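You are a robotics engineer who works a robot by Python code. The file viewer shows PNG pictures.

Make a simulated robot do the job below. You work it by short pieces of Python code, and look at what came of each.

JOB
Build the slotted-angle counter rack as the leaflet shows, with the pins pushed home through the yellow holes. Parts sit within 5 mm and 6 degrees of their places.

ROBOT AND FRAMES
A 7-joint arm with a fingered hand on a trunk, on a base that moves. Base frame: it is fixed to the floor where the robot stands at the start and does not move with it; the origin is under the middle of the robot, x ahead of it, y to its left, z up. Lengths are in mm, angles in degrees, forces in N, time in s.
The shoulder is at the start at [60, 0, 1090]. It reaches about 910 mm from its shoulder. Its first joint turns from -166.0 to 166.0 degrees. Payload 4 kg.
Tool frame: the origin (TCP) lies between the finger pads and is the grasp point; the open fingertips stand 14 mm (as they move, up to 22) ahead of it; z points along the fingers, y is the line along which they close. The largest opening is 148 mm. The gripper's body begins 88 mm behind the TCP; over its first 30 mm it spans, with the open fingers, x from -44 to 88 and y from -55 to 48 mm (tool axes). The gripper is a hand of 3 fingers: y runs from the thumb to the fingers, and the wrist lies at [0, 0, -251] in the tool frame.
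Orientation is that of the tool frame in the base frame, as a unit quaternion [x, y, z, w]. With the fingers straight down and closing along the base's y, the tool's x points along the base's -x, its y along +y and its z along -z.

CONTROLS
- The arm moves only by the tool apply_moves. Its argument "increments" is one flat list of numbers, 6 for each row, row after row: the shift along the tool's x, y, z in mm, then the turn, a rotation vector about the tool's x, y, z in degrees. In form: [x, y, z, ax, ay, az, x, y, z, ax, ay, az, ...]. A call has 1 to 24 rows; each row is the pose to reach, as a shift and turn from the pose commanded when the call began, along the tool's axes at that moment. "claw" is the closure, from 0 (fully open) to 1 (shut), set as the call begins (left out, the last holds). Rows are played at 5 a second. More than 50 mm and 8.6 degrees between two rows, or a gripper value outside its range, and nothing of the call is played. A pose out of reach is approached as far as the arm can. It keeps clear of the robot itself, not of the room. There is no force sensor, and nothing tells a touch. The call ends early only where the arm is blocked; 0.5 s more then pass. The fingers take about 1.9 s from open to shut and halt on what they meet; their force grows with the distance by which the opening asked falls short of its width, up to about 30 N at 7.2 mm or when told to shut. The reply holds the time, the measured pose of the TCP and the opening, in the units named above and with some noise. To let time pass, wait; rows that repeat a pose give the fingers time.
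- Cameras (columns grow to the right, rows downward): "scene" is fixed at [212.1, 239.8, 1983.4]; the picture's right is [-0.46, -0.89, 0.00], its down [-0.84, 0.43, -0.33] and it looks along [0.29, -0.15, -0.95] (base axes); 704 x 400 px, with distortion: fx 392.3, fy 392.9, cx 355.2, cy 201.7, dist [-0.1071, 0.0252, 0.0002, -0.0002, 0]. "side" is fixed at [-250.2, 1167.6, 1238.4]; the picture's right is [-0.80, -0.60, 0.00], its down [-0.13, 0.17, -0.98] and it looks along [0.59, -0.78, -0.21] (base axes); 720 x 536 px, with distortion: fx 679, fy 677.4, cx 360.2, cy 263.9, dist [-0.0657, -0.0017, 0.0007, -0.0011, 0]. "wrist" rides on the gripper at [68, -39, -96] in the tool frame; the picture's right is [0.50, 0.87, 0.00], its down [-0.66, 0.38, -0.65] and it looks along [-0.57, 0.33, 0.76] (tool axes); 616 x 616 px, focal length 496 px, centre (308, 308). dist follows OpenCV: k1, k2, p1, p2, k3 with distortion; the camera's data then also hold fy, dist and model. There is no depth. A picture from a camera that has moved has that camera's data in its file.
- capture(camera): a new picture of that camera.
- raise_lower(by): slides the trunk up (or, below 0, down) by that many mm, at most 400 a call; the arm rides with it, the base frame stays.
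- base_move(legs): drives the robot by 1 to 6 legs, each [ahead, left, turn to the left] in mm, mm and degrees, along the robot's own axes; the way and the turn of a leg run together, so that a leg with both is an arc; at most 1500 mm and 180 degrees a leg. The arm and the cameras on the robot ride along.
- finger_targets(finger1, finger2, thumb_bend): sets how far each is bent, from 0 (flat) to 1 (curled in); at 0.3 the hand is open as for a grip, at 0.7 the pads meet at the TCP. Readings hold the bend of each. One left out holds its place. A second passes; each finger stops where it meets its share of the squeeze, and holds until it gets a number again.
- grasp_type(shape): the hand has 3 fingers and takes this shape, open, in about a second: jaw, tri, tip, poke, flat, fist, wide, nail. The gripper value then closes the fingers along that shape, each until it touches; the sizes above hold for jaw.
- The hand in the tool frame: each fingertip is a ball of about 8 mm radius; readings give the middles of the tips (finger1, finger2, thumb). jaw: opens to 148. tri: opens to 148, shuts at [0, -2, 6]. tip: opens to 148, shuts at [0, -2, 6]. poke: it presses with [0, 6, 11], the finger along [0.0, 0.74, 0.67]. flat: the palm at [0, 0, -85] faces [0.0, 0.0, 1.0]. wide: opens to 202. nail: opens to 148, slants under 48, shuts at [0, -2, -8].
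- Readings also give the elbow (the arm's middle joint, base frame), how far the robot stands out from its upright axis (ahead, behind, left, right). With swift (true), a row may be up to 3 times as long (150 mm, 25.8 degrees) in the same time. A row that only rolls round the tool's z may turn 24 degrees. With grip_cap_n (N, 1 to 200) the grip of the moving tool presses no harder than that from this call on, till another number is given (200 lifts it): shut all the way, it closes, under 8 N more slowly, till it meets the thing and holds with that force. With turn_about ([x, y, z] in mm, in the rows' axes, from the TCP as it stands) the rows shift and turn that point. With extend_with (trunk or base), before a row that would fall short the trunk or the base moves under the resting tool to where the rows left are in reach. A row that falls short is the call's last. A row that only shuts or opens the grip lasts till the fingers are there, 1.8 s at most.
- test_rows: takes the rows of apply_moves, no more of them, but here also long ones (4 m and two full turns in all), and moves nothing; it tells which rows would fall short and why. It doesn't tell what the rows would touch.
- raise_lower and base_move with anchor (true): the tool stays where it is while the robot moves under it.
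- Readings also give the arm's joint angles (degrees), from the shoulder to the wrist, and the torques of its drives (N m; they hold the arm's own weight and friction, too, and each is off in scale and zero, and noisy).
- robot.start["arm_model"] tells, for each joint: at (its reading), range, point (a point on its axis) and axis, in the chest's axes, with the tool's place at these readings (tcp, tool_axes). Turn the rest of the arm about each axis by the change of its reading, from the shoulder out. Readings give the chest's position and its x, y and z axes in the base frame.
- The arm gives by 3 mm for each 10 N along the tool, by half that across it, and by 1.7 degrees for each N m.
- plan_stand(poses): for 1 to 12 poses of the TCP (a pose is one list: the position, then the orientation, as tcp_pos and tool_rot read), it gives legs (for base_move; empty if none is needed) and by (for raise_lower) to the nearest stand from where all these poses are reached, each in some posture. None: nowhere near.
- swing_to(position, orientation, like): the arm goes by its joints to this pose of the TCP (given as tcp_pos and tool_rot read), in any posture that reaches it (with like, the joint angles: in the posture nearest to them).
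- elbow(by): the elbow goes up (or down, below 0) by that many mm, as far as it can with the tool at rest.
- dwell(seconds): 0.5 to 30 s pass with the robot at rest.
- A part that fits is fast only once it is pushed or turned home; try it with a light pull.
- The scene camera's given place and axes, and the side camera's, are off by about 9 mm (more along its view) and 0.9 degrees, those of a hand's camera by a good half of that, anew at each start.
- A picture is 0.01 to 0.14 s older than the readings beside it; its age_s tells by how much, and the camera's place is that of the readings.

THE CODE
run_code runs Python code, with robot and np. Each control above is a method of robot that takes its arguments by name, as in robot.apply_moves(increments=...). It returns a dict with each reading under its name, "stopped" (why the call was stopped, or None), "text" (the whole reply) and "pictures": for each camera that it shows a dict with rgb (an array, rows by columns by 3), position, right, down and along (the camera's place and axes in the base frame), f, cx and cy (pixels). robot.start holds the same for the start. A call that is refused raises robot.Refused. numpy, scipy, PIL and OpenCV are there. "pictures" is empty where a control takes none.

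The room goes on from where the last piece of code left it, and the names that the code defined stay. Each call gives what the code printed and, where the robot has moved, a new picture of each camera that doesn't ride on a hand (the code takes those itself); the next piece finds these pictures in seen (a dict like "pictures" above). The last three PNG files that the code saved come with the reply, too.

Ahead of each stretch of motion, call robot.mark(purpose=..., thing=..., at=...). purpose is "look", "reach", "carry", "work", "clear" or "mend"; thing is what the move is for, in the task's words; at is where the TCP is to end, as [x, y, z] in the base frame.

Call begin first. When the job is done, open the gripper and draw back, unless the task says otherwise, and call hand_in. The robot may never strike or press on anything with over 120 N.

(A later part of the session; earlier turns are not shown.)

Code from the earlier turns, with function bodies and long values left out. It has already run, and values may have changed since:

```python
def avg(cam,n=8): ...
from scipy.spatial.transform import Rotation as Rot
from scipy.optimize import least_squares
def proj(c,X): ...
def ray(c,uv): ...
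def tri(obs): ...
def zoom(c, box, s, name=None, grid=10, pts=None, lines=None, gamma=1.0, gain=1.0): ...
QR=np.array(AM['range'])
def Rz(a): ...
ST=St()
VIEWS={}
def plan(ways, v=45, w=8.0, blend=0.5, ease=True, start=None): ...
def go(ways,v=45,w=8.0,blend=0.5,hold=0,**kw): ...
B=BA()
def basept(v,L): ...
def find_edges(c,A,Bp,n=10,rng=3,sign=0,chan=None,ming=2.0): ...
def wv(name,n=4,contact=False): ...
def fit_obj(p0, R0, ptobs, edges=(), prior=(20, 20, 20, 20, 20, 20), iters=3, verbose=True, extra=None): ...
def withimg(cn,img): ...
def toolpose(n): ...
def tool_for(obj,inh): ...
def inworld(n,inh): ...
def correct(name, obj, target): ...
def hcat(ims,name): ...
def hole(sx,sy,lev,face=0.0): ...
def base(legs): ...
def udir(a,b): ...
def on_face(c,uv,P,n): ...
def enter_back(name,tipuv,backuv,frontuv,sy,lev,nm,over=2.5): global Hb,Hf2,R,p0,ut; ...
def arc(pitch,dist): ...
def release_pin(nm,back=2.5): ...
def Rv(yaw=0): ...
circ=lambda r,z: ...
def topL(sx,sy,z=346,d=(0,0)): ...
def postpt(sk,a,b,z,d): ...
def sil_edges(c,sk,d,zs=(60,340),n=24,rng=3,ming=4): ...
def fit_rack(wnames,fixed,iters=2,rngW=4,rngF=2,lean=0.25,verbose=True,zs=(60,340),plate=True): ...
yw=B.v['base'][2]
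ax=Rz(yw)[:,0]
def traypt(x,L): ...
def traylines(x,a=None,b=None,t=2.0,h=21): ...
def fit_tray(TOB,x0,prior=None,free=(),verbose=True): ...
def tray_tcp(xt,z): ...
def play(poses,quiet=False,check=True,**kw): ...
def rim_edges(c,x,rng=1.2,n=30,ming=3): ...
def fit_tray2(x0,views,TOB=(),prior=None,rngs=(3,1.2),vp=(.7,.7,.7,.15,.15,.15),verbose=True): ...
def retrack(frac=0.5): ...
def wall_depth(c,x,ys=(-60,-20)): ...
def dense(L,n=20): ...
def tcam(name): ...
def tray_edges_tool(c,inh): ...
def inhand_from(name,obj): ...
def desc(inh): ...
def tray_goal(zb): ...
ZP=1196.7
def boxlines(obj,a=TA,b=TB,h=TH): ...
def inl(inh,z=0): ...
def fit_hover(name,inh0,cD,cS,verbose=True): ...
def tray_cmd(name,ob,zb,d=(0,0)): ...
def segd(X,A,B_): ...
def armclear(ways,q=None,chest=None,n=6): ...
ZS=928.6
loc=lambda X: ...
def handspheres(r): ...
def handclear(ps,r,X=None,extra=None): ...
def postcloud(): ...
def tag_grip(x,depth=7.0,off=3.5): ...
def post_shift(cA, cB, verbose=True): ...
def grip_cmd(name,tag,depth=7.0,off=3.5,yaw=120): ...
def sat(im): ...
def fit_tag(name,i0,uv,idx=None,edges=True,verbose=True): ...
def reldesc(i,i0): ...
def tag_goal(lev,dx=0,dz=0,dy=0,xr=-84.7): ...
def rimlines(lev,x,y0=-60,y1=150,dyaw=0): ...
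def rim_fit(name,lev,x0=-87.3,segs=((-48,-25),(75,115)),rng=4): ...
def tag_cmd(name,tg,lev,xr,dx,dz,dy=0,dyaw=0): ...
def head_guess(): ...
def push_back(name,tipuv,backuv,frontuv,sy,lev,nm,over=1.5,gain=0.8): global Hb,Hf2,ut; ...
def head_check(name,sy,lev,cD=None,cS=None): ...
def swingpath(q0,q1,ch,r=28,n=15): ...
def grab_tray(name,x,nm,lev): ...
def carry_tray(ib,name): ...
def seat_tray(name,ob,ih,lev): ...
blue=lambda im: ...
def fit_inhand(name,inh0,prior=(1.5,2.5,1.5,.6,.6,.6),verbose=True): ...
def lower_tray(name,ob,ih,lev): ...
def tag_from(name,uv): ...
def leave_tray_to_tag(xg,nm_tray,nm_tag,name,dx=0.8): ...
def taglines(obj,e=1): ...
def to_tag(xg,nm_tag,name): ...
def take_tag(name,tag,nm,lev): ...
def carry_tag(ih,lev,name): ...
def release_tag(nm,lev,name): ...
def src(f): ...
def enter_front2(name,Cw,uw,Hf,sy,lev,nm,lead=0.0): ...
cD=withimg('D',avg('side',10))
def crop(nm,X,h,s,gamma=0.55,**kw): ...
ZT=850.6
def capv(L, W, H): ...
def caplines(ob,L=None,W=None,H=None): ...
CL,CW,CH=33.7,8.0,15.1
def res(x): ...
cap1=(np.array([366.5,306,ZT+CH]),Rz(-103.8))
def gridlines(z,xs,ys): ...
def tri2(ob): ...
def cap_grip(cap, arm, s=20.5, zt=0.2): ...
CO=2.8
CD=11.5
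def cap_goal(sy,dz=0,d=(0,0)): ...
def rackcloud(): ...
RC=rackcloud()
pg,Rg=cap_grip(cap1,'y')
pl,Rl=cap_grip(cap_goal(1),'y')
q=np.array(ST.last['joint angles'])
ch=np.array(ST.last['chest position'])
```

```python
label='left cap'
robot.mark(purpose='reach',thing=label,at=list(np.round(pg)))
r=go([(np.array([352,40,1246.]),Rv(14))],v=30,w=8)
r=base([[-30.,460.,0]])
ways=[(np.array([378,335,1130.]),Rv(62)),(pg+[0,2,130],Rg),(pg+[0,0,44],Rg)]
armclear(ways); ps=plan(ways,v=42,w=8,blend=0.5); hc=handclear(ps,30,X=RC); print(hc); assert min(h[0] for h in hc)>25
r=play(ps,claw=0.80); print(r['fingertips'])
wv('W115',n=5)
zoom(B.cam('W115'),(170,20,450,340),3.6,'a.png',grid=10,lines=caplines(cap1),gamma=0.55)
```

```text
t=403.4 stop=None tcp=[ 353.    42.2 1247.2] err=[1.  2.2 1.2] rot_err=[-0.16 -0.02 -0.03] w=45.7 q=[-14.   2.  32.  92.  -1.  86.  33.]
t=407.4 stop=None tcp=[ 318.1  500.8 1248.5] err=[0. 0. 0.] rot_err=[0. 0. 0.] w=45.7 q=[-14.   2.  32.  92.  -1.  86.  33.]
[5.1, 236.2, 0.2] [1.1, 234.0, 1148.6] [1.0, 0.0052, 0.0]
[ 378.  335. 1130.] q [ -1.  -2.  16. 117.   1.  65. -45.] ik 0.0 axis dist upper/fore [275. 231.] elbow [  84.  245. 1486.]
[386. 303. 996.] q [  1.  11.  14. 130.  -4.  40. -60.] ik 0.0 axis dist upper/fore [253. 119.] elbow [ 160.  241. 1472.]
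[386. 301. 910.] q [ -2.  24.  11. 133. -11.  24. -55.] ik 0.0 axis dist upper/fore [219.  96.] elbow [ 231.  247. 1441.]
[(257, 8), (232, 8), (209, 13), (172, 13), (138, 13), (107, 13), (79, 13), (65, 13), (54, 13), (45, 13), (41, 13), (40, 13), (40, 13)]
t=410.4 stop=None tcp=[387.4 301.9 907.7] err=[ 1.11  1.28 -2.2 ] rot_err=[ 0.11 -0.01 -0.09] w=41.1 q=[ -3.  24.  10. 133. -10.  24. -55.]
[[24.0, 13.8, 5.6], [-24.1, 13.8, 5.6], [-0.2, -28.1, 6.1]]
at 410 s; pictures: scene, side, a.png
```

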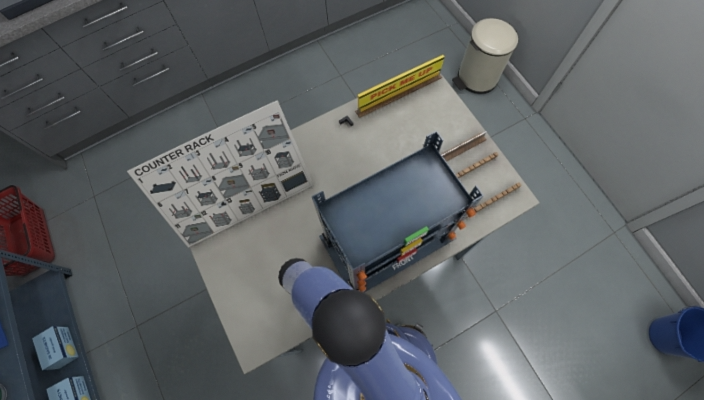

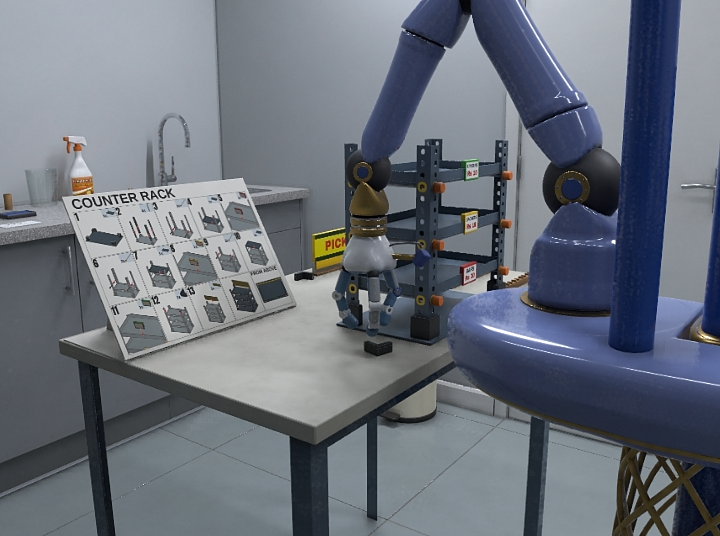

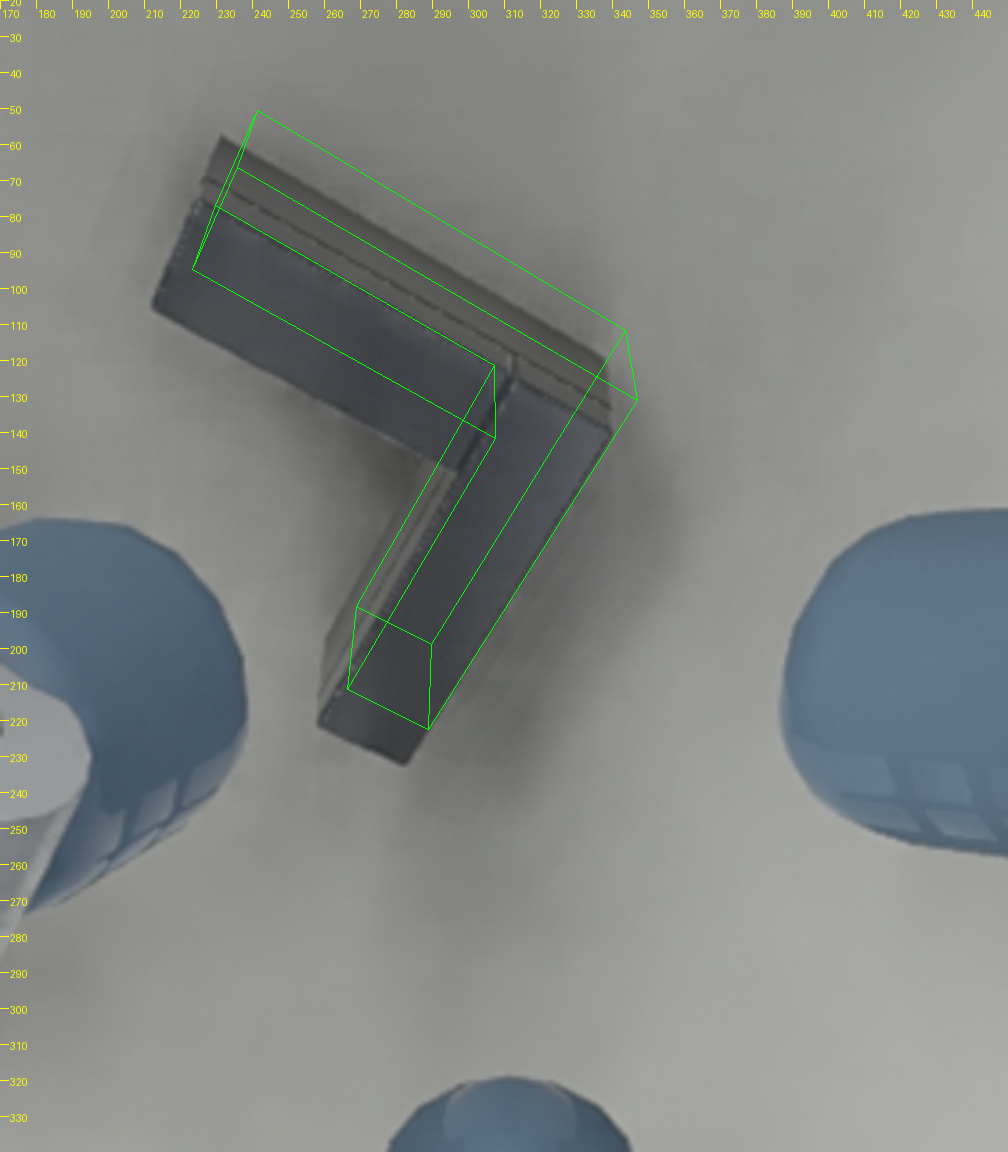

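```python
c=B.cam('W115')
uv=np.array([(340,139.7),(225.3,74.5),(211.8,105.2),(297.2,151),(257.7,221),(282.5,232.7),(338.2,119),(231.2,57),(260.3,197.5)]); idx=[0,1,2,3,4,5,6,7,10]
def res(x):
    Vw=np.r_[x[:2],ZT+x[5]]+capv(*x[3:6])@Rz(x[2]).T
    return (proj(c,Vw[idx])-uv).ravel()
r_=least_squares(res,[370,306,-103,CL,CW,CH]); print(r_.x,r_.fun.round(1))
x=r_.x; capf=(np.r_[x[:2],ZT+x[5]],Rz(x[2]))
# lid line
for p in[(226.5,69),(339.3,133)]:
    n=capf[1][:,1]; P=on_face(c,p,capf[0],n); print(capf[1].T@(P-capf[0]))
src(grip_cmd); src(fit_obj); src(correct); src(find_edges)
zoom(c,(200,45,355,245),7,'a.png',grid=10,lines=caplines(capf,*x[3:6]),gamma=0.5)
```

```text
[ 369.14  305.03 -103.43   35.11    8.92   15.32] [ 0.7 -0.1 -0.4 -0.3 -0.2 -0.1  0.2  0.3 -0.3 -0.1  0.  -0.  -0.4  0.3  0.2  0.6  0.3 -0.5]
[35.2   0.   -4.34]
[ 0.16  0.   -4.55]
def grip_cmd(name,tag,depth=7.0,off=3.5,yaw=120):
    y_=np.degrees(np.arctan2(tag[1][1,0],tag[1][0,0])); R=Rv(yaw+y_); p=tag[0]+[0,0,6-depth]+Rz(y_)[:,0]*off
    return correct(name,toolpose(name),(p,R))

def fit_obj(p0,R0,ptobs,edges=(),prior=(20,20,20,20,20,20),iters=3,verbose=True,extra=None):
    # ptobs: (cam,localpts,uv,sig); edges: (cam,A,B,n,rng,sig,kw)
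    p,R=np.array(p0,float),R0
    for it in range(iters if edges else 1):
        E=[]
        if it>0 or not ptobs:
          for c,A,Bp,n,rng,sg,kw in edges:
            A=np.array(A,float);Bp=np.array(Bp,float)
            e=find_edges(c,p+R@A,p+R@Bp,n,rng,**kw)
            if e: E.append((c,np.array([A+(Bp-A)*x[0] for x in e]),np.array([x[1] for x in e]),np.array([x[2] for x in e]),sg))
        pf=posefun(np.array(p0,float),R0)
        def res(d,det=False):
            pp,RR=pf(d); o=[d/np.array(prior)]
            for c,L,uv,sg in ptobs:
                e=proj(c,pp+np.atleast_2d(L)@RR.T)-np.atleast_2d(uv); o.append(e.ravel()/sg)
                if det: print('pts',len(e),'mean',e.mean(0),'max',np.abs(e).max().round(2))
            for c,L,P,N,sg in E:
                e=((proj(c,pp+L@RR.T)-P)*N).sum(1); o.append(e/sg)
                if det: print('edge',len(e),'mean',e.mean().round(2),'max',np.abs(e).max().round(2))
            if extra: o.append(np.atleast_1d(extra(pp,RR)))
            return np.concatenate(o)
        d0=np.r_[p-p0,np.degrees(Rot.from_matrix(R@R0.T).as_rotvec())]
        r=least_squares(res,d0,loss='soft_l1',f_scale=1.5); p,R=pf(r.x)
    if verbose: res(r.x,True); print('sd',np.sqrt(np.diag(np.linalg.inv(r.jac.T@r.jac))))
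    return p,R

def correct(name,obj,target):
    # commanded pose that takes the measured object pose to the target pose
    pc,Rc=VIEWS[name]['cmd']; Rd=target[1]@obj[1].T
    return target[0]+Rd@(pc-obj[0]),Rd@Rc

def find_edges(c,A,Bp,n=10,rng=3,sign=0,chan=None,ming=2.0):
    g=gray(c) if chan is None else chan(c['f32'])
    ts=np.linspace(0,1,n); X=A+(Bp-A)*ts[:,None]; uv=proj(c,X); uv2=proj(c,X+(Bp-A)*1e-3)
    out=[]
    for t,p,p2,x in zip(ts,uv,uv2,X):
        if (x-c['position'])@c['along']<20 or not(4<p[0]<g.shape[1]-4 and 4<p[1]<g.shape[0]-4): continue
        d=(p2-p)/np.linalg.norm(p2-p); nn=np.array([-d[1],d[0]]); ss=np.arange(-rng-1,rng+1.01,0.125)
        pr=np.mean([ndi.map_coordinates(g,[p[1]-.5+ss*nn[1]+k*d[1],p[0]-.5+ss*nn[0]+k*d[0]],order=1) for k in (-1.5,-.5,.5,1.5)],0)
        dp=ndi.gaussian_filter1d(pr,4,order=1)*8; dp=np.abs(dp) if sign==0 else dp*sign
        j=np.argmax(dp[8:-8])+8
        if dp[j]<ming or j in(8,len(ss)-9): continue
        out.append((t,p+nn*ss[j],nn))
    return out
at 410 s; pictures: a.png
```

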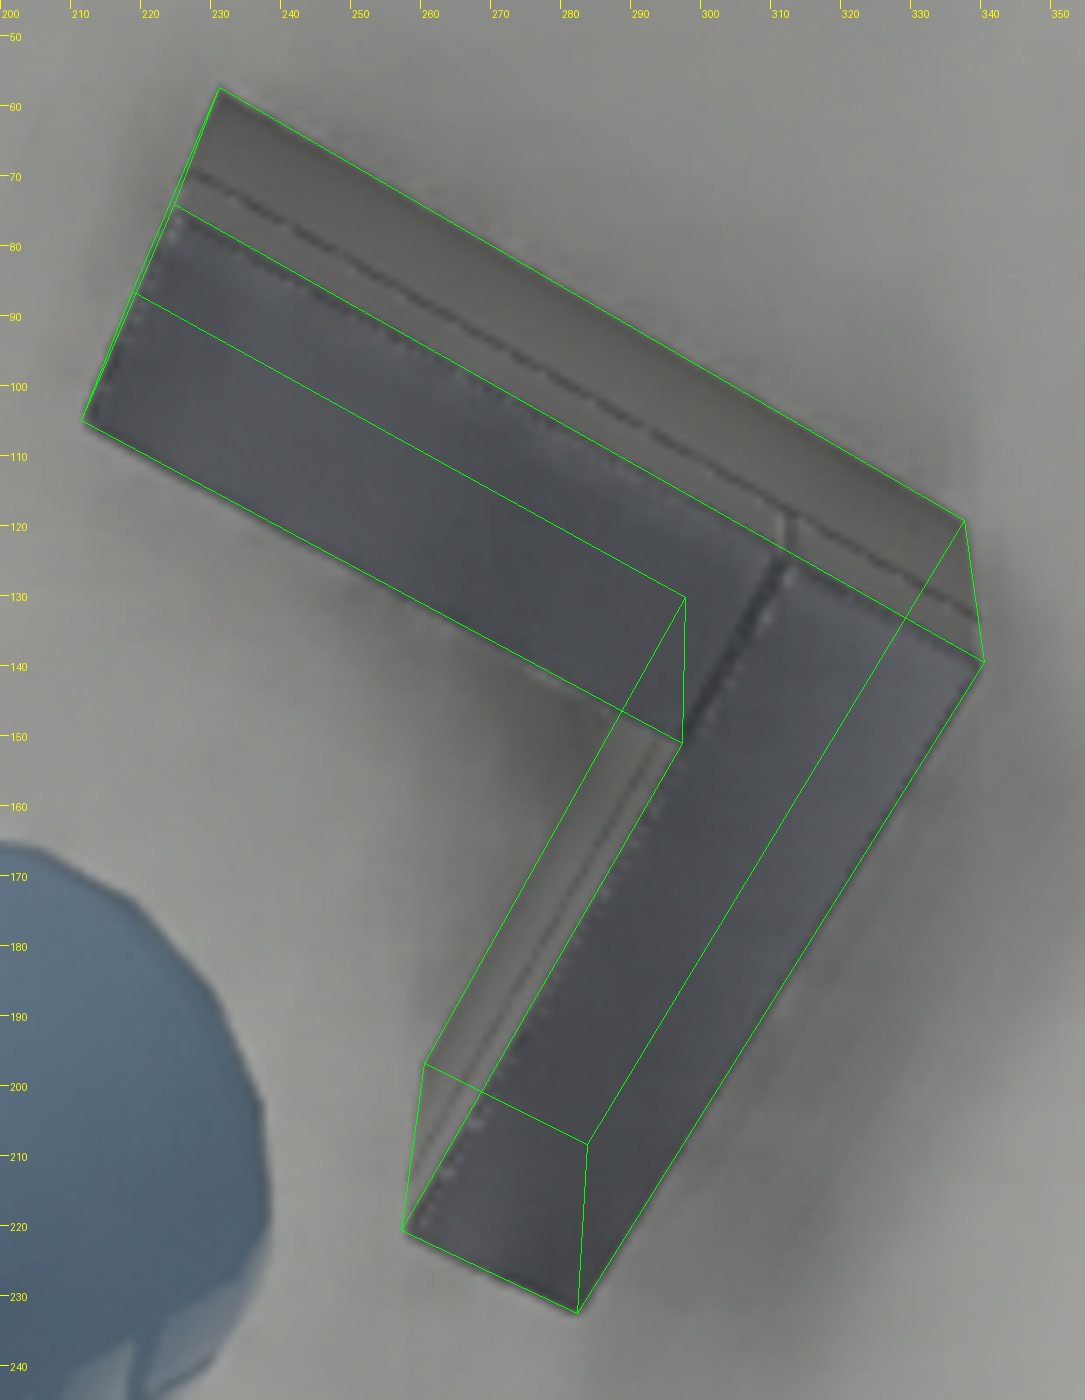

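```python
CL,CW,CH=34.9,8.8,15.2; CO=3.2; CD=10.8
CV=capv(CL,CW,CH)
cap1=(np.array([369.1,305.0,ZT+CH]),Rz(-103.43))
def take_cap(name,cap,arm,s,nm,goal):
    tp=cap_grip(cap,arm,s=s,zt=0.5)
    pg,Rg=correct(name,toolpose(name),tp); print(pg)
    r=go([(pg+[0,0,20],Rg),(pg,Rg)],v=15,blend=0.2)
    r=play([(pg,Rg)],claw=1.0); print(r['fingertips'])
    ig=(tp[1].T@(cap[0]-tp[0]),tp[1].T@cap[1])
    robot.mark(purpose='carry',thing=nm,at=list(np.round(tool_for(goal,ig)[0])))
    r=go([(pg+[0,0,30],Rg)],v=12); print(r['fingertips'])
    wv(name+'l',n=5)
    zoom(tcam(name+'l'),(170,80,420,380),4.4,'a.png',grid=10,lines=caplines(ig),gamma=0.55); print(proj(tcam(name+'l'),ig[0]+CV@ig[1].T).round())
    return ig
ig=take_cap('W115',cap1,'y',21,label,cap_goal(1))
```

```text
[388.77 298.61 867.4 ]
t=411.6 stop=None tcp=[390.7 299.8 866.4] err=[ 1.93  1.19 -1.  ] rot_err=[ 0.17 -0.02  0.06] w=41.1 q=[ -4.  32.   7. 132. -12.  17. -54.]
t=413.3 stop=None tcp=[390.5 299.6 866.7] err=[ 1.73  0.99 -0.7 ] rot_err=[ 0.17 -0.02  0.06] w=7.8 q=[ -4.  32.   7. 132. -12.  17. -54.]
[[7.6, 4.9, 5.8], [-5.3, 5.2, 5.4], [-0.5, -16.2, 6.4]]
t=414.5 stop=None tcp=[390.1 299.7 896.9] err=[ 1.33  1.09 -0.5 ] rot_err=[ 0.04 -0.12  0.06] w=7.9 q=[ -2.  26.   9. 132. -11.  22. -55.]
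[[4.4, 5.2, 4.6], [-4.8, 4.9, 4.9], [-0.5, -14.0, 4.5]]
settled after 5 captures 1.6
[[365. 211.]
 [213. 131.]
 [196. 169.]
 [309. 225.]
 [256. 304.]
 [287. 317.]
 [359. 179.]
 [223. 103.]
 [207. 138.]
 [308. 191.]
 [260. 267.]
 [289. 280.]]
at 415 s; pictures: scene, side, a.png
```

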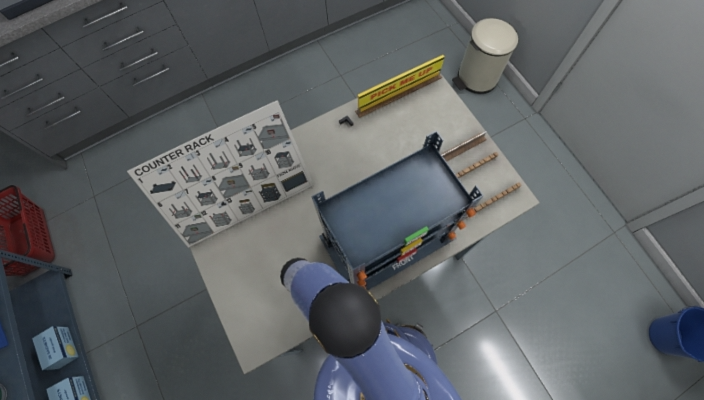

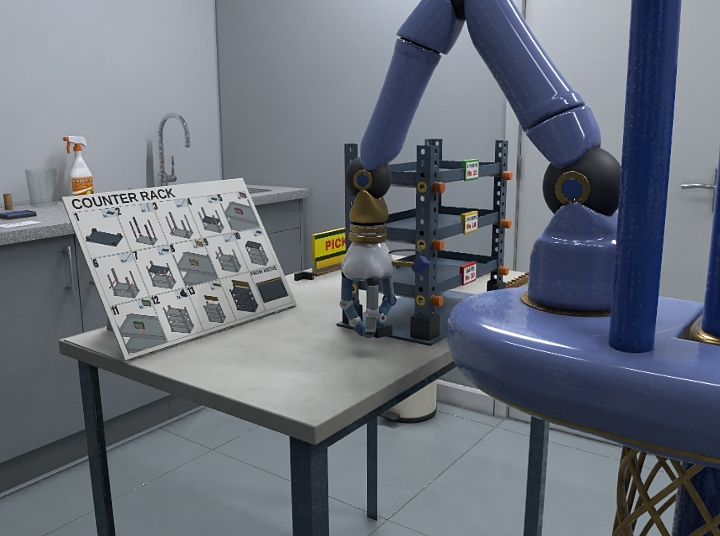

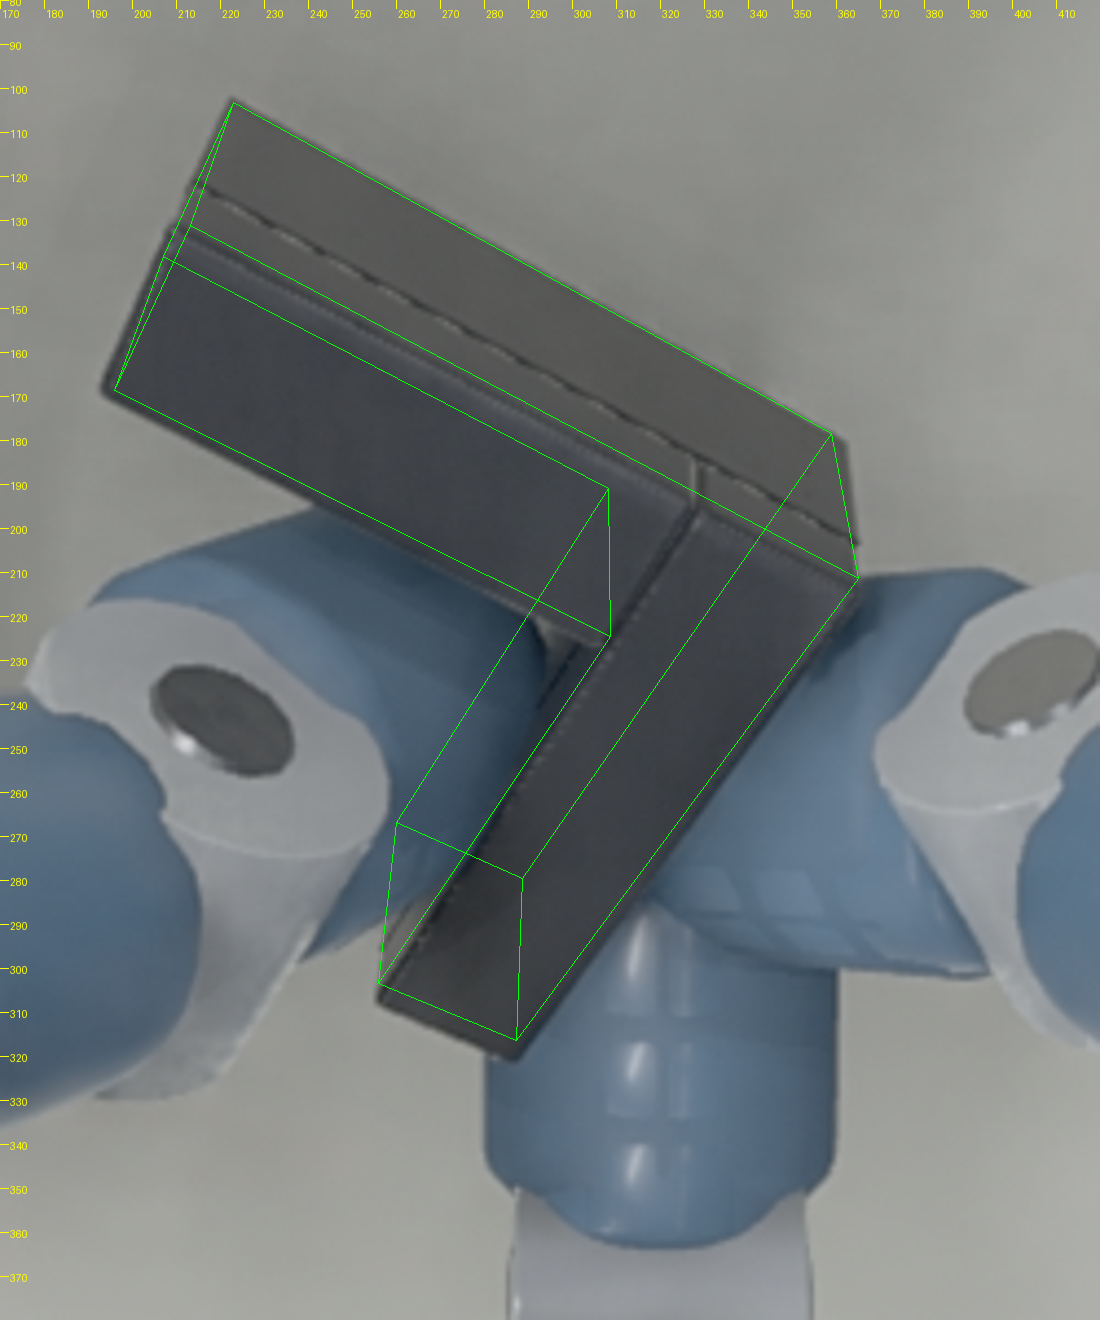

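```python
def fit_cap(name,i0,uv,idx,verbose=True):
    c=tcam(name); return fit_obj(i0[0],i0[1],[(c,CV[idx],np.array(uv),0.6)],prior=(4,4,4,8,8,10),verbose=verbose)
uv=[(366.3,213.5),(209,131.5),(192.3,169.3),(307.3,227.8),(255,307.7),(287,321.8),(362,180),(222.6,102)]; idx=list(range(8))
ih=fit_cap('W115l',ig,uv,idx); print(ih[0]-ig[0],Rot.from_matrix(ih[1]@ig[1].T).as_rotvec(degrees=True))
ph,Rh=tool_for(cap_goal(1,CD+10),ih); p0,R0=ST.p.copy(),ST.R.copy()
ways=[(np.array([386,298,1190.]),R0),(np.array([372,262,1248.]),Rh),(ph+[0,3,22],Rh),(ph,Rh)]
armclear(ways); ps=plan(ways,v=42,w=6,blend=0.45); capS=np.c_[ih[0]+CV[6:]@ih[1].T,np.zeros(6)]
hc=handclear(ps,14,X=RC,extra=capS); print(hc); assert min(h[0] for h in hc)>8
r=play(ps); print(r['fingertips'])
wv('W116',n=6); cD=withimg('D',avg('side',10))
def postlines(sk,d=(0,0,0),ln=40):
    sx,sy=sk; P=np.array([[90.1,160.2],[62.1,160.2],[62.1,157.8],[87.7,157.8],[87.7,132.2],[90.1,132.2]])*[sx,sy]
    X=basept(B.v,np.c_[P,np.zeros(6)]); X[:,2]=ZP; X=X+Rz(yw)@np.array(d,float)
    return [X[[0,1,2,3,4,5,0]]]+[np.array([X[i],X[i]-[0,0,ln]]) for i in(0,1,4,5)]
cw=inworld('W116',ih)
zoom(B.cam('W116'),(170,10,420,340),4.2,'a.png',grid=10,lines=caplines(cw)+postlines((-1,1)),gamma=0.6)
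zoom(cD,(405,115,450,160),20,'b.png',grid=5,lines=caplines(cw)+postlines((-1,1),ln=20),gamma=0.6)
```

```text
pts 8 mean [0.02 0.02] max 0.94
sd [0.14 0.08 0.27 0.45 0.38 0.2 ]
[ 1.04 -0.81 -3.46] [-1.64  0.73 -0.47]
[ 386.  298. 1190.] q [  6.  -5.  16. 109.   1.  75. -67.] ik 0.0 axis dist upper/fore [234.  99.] elbow [  69.  243. 1487.]
[ 372.  262. 1248.] q [  6.  -9.  11. 103.   0.  85. -87.] ik 0.0 axis dist upper/fore [278. 272.] elbow [  45.  242. 1487.]
[ 356.  202. 1241.] q [  9. -12.   3. 107.  -1.  84. -97.] ik 0.0 axis dist upper/fore [278. 295.] elbow [  28.  241. 1486.]
[ 356.  199. 1219.] q [  7. -12.   1. 111.  -1.  80. -97.] ik 0.0 axis dist upper/fore [278. 273.] elbow [  29.  238. 1486.]
[(44, 13), (44, 13), (44, 13), (43, 13), (43, 13), (43, 13), (44, 13), (55, 13), (48, 23), (40, 22), (25, 10), (10, 5)]
t=417.4 stop=None tcp=[ 357.2  199.2 1217.6] err=[ 1.54  0.23 -1.63] rot_err=[ 0.14  0.19 -0.18] w=8.0 q=[  9. -12.   3. 111.  -1.  80. -97.]
[[4.4, 5.2, 4.6], [-3.6, 4.4, 4.8], [-0.5, -14.0, 4.5]]
at 417 s; pictures: scene, side, a.png, b.png
```

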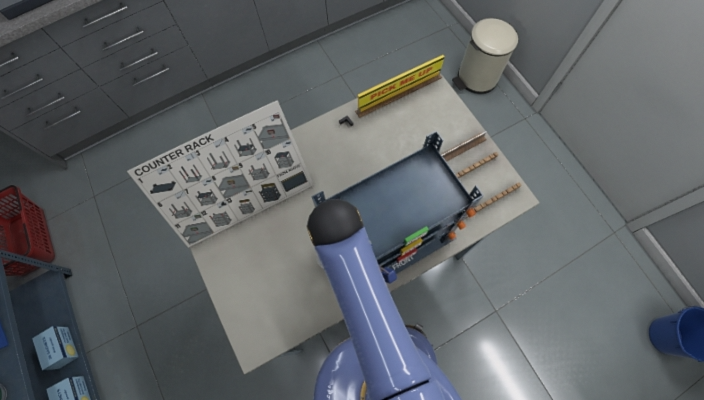

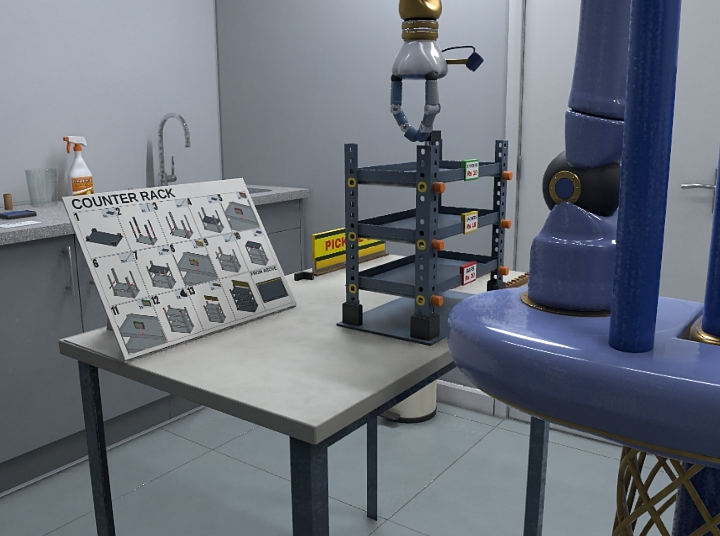

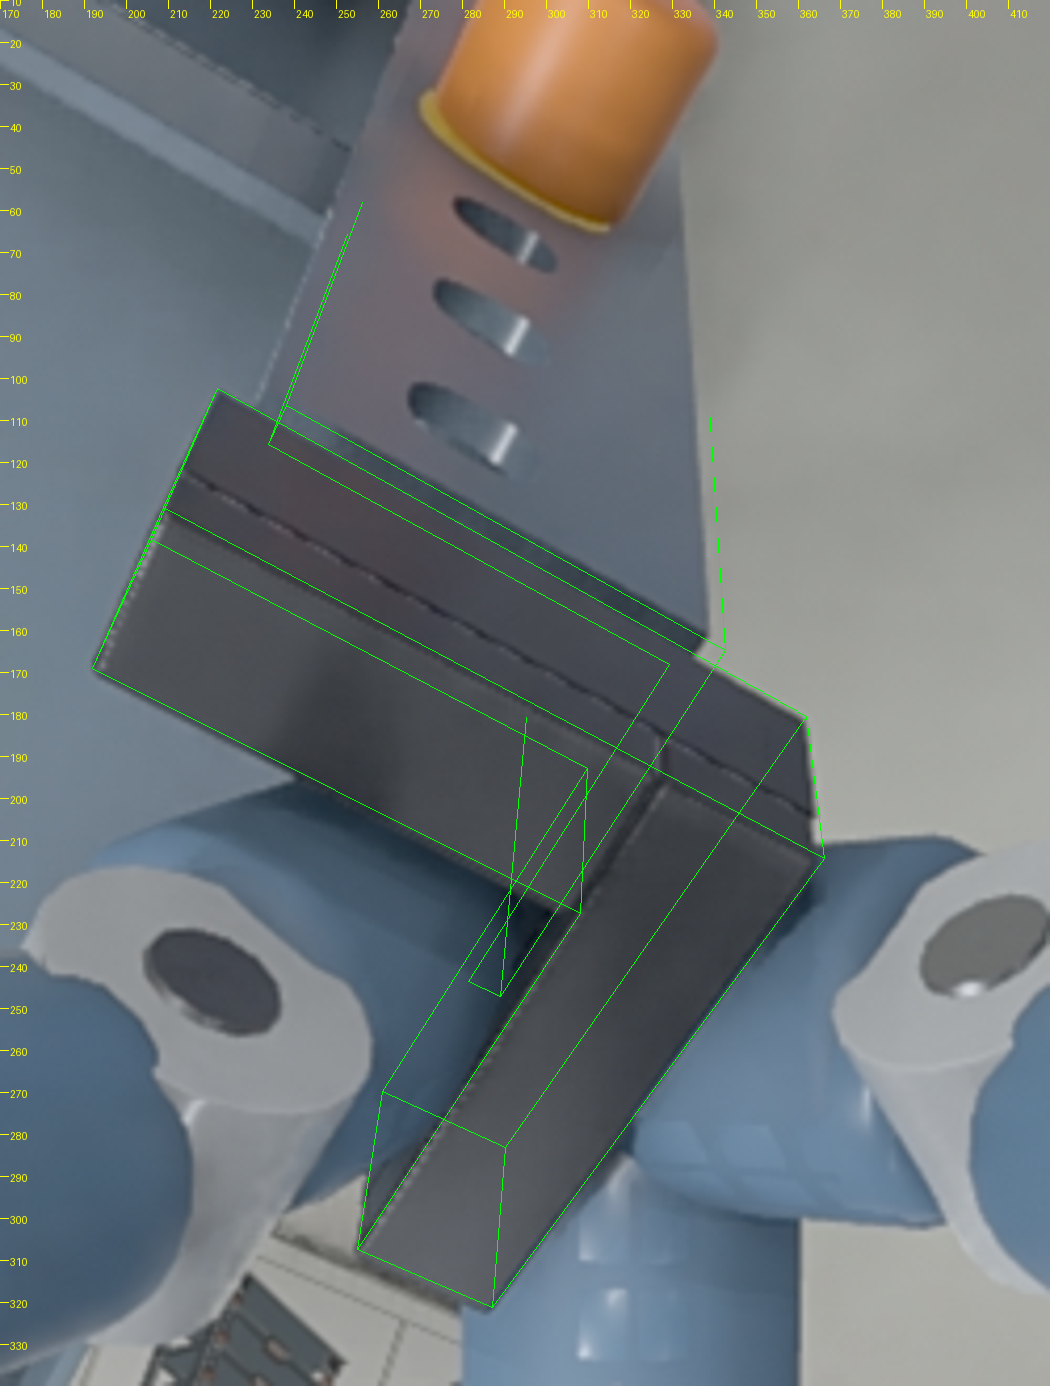

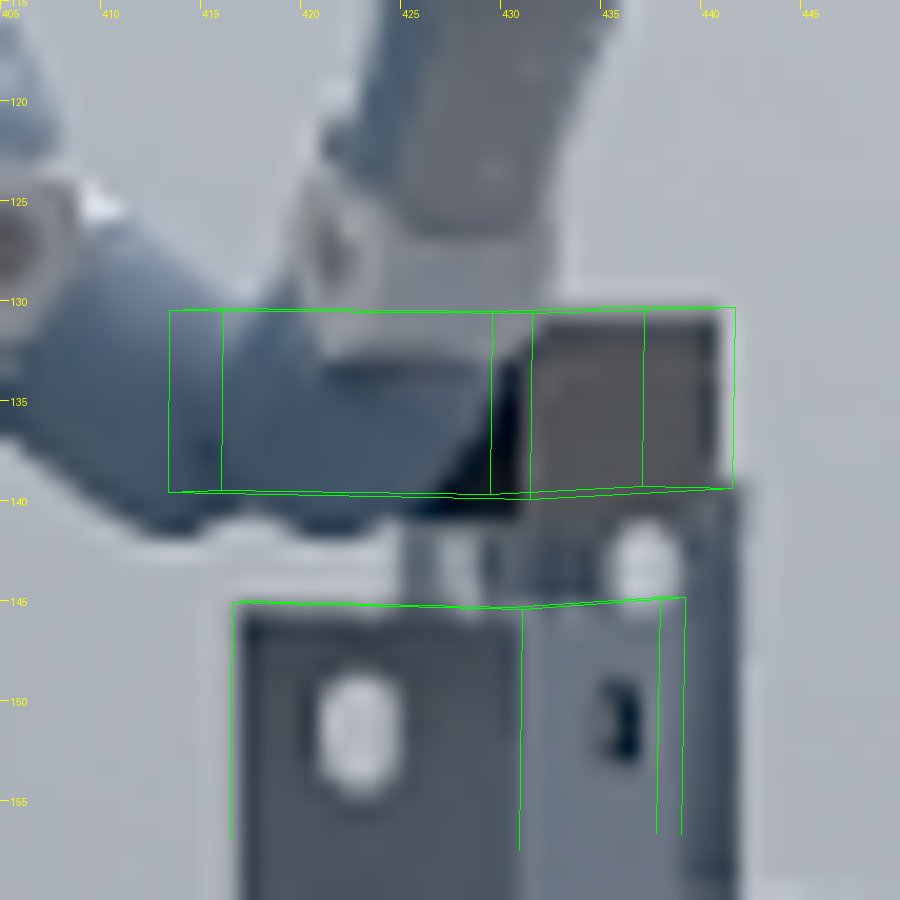

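```python
c=B.cam('W116')
def postobj(sk):
    sx,sy=sk; P=basept(B.v,[sx*90.1,sy*160.2,0])[0]; P[2]=ZP
    return P,Rz(yw+{(-1,-1):0,(-1,1):-90,(1,1):180,(1,-1):90}[sk])
def plines(ob,ln=50):
    X=ob[0]+np.array([[0,0,0],[28,0,0],[28,2.4,0],[2.4,2.4,0],[2.4,28,0],[0,28,0]])@ob[1].T
    return [X[[0,1,2,3,4,5,0]]]+[np.array([X[i],X[i]-ob[1][:,2]*ln]) for i in(0,1,2,4,5)]
po=postobj((-1,1)); po=(po[0]+[0,-1.3,0],po[1])
E=[(c,[0,0,-2],[0,0,-60],14,2.5,0.5,{}),(c,[28,2.4,-4],[28,2.4,-38],10,2.5,0.7,{'ming':1.0}),(c,[2,0,0],[16,0,0],8,2.0,0.5,{'ming':1.0})]
pf=fit_obj(po[0],po[1],[(c,[0,0,0],(338.8,162.2),0.6)],E,prior=(3,3,0.01,.2,.2,.5)); print(pf[0]-postobj((-1,1))[0],Rot.from_matrix(pf[1]@po[1].T).as_rotvec(degrees=True))
th=np.linspace(0,2*np.pi,30)
holes=[pf[0]+np.c_[15.7+5*np.cos(th),0*th,-z+5*np.sin(th)]@pf[1].T for z in(10.1,30.1,50.1)]
print('cap rel. post',Rz(yw).T@(cw[0]-(pf[0]+pf[1]@[-CO,-CO,CH-CD])),Rot.from_matrix(cw[1]@pf[1].T).as_rotvec(degrees=True))
zoom(c,(210,30,375,195),7,'a.png',grid=10,lines=plines(pf)+holes,gamma=0.6)
```

```text
pts 1 mean [ 0.22 -1.08] max 1.08
edge 14 mean -0.07 max 0.28
edge 10 mean 0.34 max 1.4
edge 8 mean -0.0 max 0.12
sd [0.06 0.07 0.01 0.15 0.16 0.35]
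[-0.29 -1.31  0.  ] [-0.25  0.03 -0.1 ]
cap rel. post [ 1.11  1.39 20.03] [0.32 0.07 0.01]
at 417 s; pictures: a.png
```

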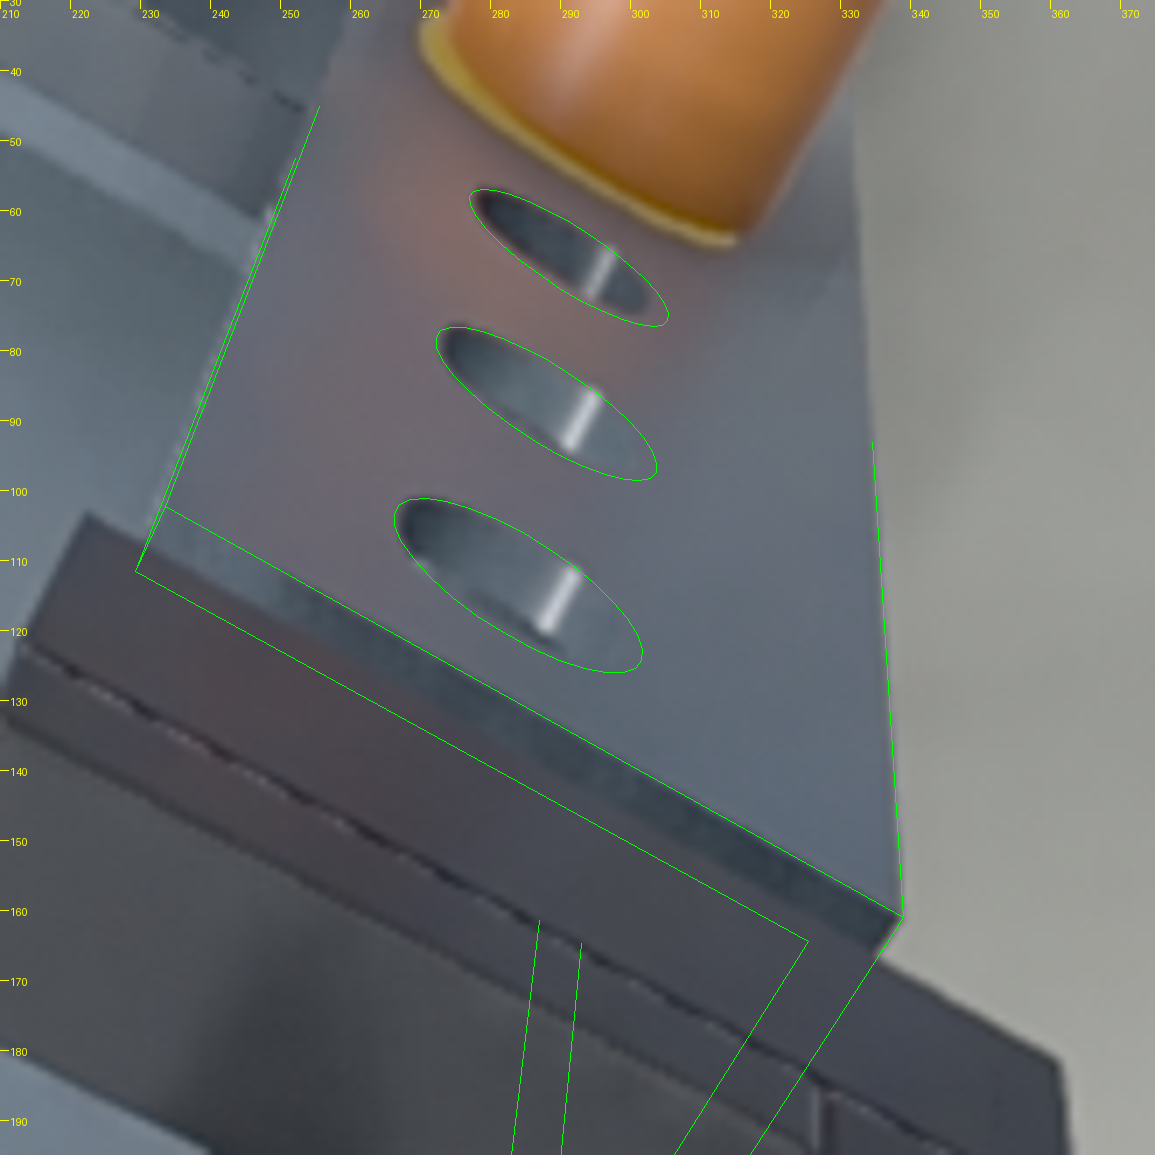

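```python
def cap_cmd(name,cw,pf,dz,d=(0,0),yaw=None):
    y_=np.degrees(np.arctan2(pf[1][1,0],pf[1][0,0])); R=Rz(y_)
    return correct(name,cw,(pf[0]+R@[-CO,-CO,CH-CD+dz]+Rz(yw)@[d[0],d[1],0],R))
d_=(-0.3,0.0)
ps=[cap_cmd('W116',cw,pf,dz,d_) for dz in(17,14,12,10,8,6.5)]
r=play(ps); print(r['fingertips'])
wv('W117',n=5,contact=True); cD=withimg('D',avg('side',6))
cw2=inworld('W117',ih); print('cap rel. post',Rz(yw).T@(cw2[0]-(pf[0]+pf[1]@[-CO,-CO,CH-CD])))
zoom(B.cam('W117'),(170,40,420,340),4.2,'a.png',grid=10,lines=caplines(cw2)[:2]+plines(pf),gamma=0.6)
zoom(cD,(405,115,450,160),20,'b.png',grid=5,lines=caplines(cw2)+postlines((-1,1),ln=20),gamma=0.6)
```

```text
t=418.9 stop=None tcp=[ 356.7  197.6 1204.5] err=[ 2.4   0.09 -1.25] rot_err=[ 0.21  0.16 -0.29] w=8.0 q=[  9. -12.   2. 113.  -1.  77. -97.]
[[4.4, 5.2, 4.6], [-3.6, 4.4, 4.8], [-0.5, -14.0, 4.5]]
settled after 2 captures 1.4
cap rel. post [ 1.33 -0.02  6.1 ]
at 419 s; pictures: scene, side, a.png, b.png
```

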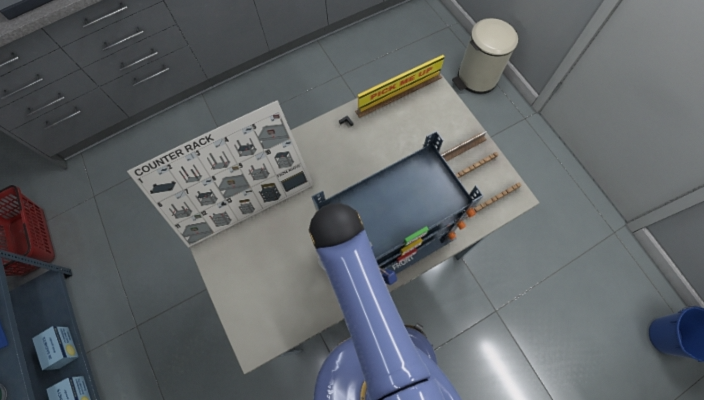

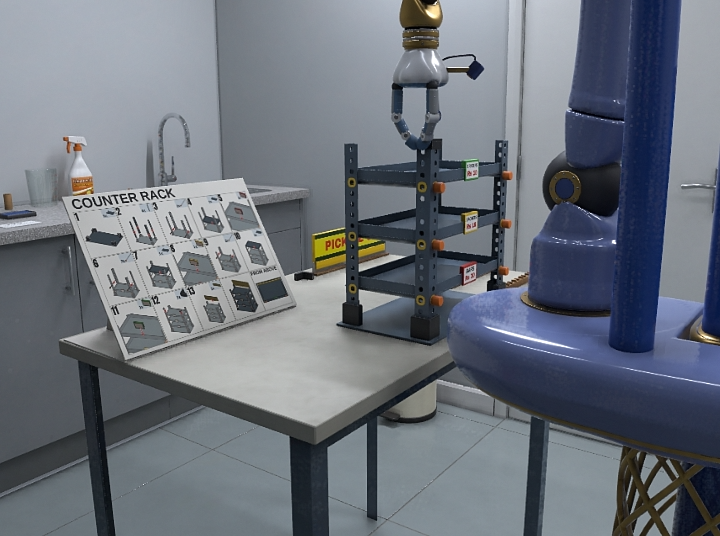

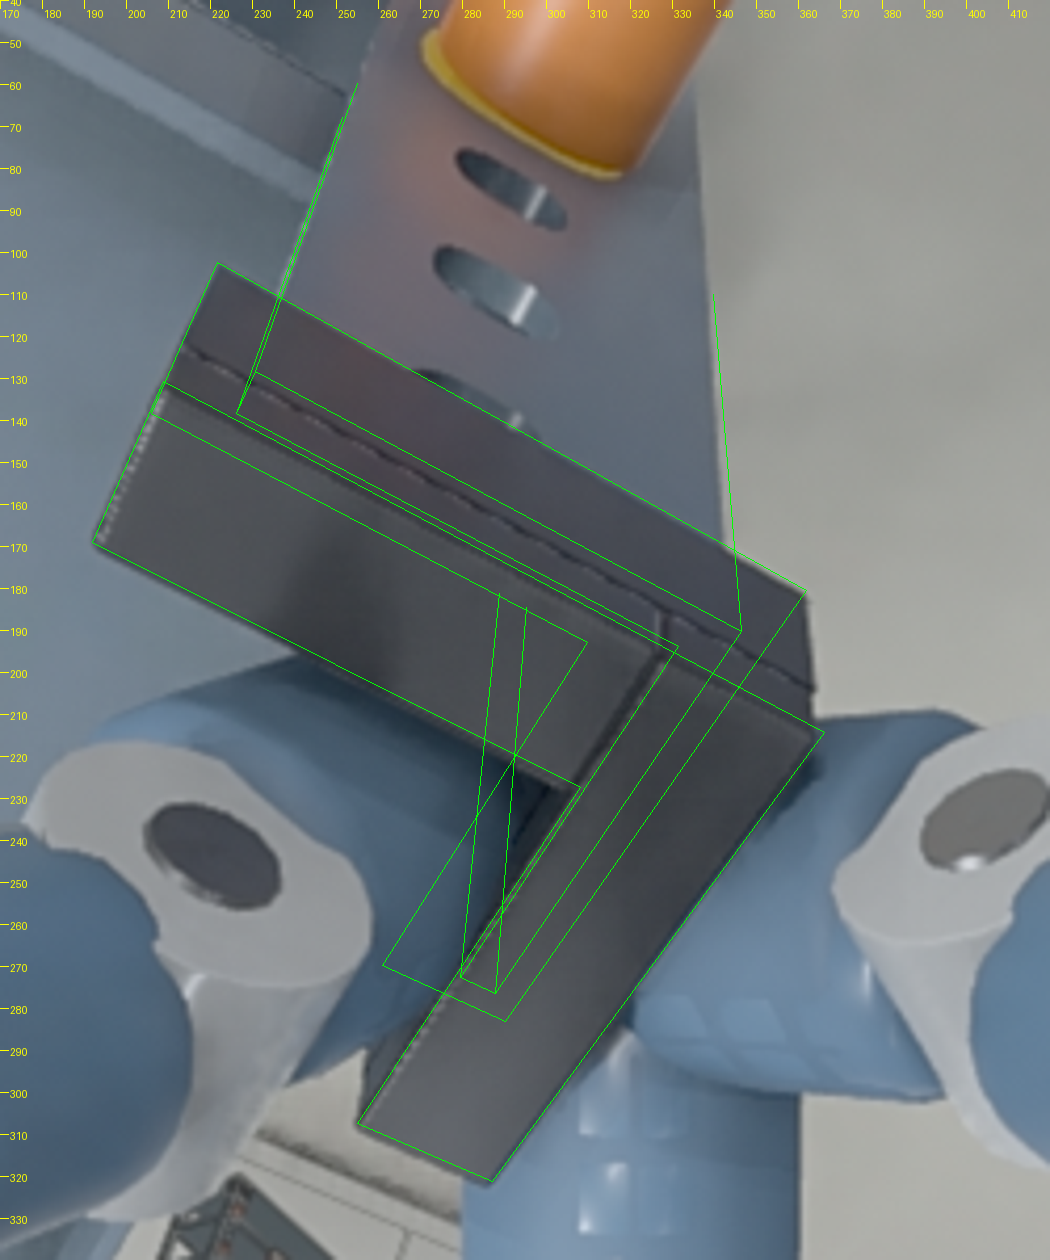

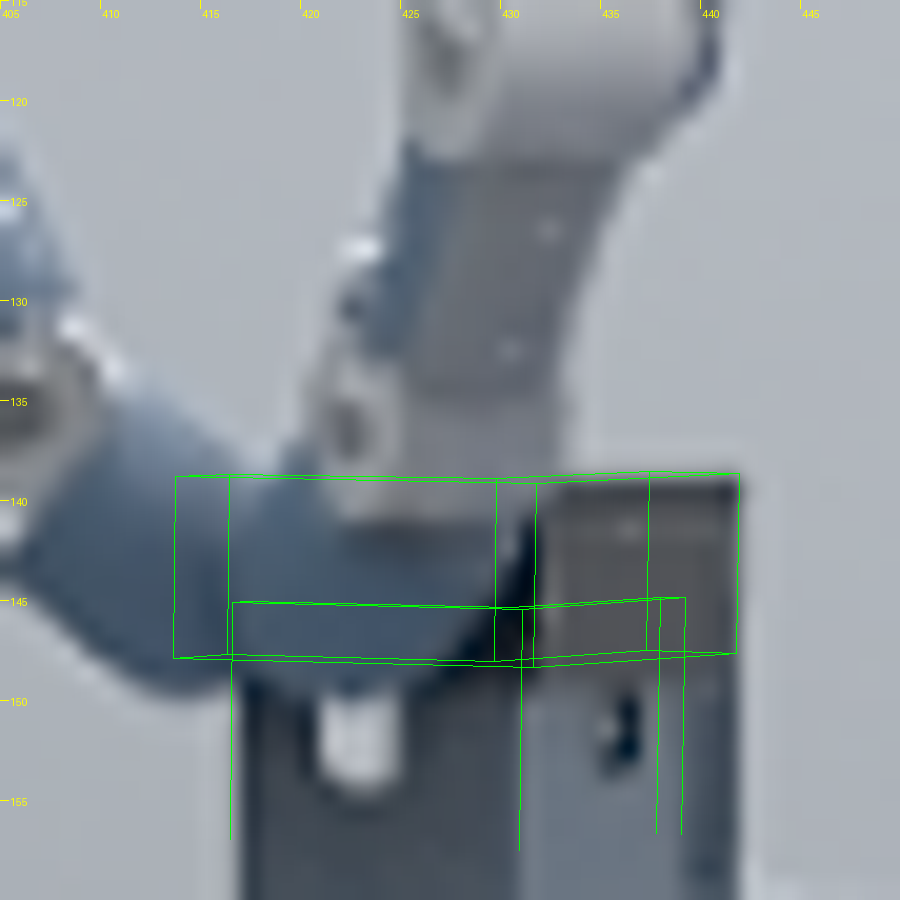

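```python
robot.mark(purpose='work',thing='press the left cap home',at=list(np.round(ST.p-[0,0,9])))
ps=[cap_cmd('W116',cw,pf,dz,d_) for dz in(4,2,0,-1.5,-2.5)]
r=play(ps); print(r['fingertips'],r['joint torques'])
wv('W118',n=5,contact=True); cD=withimg('D',avg('side',6))
cw2=inworld('W118',ih); print('cap rel. post',Rz(yw).T@(cw2[0]-(pf[0]+pf[1]@[-CO,-CO,CH-CD])))
zoom(B.cam('W118'),(170,40,420,340),4.2,'a.png',grid=10,lines=caplines(cw2)[:2]+plines(pf),gamma=0.6)
zoom(cD,(405,120,450,165),20,'b.png',grid=5,lines=caplines(cap_goal(1))+postlines((-1,1),ln=20),gamma=0.6)
```

```text
t=420.1 stop=None tcp=[ 356.5  198.  1197.4] err=[2.2  0.49 0.65] rot_err=[ 0.21  0.16 -0.29] w=8.1 q=[  9. -12.   2. 115.  -1.  76. -97.]
[[4.4, 5.2, 4.6], [-3.6, 4.4, 4.8], [-0.5, -14.0, 4.5]] [-0.25, -5.35, 0.94, -4.74, -0.13, 0.01, -0.03]
settled after 5 captures 1.7
cap rel. post [ 1.14  0.38 -1.  ]
at 420 s; pictures: scene, side, a.png, b.png
```

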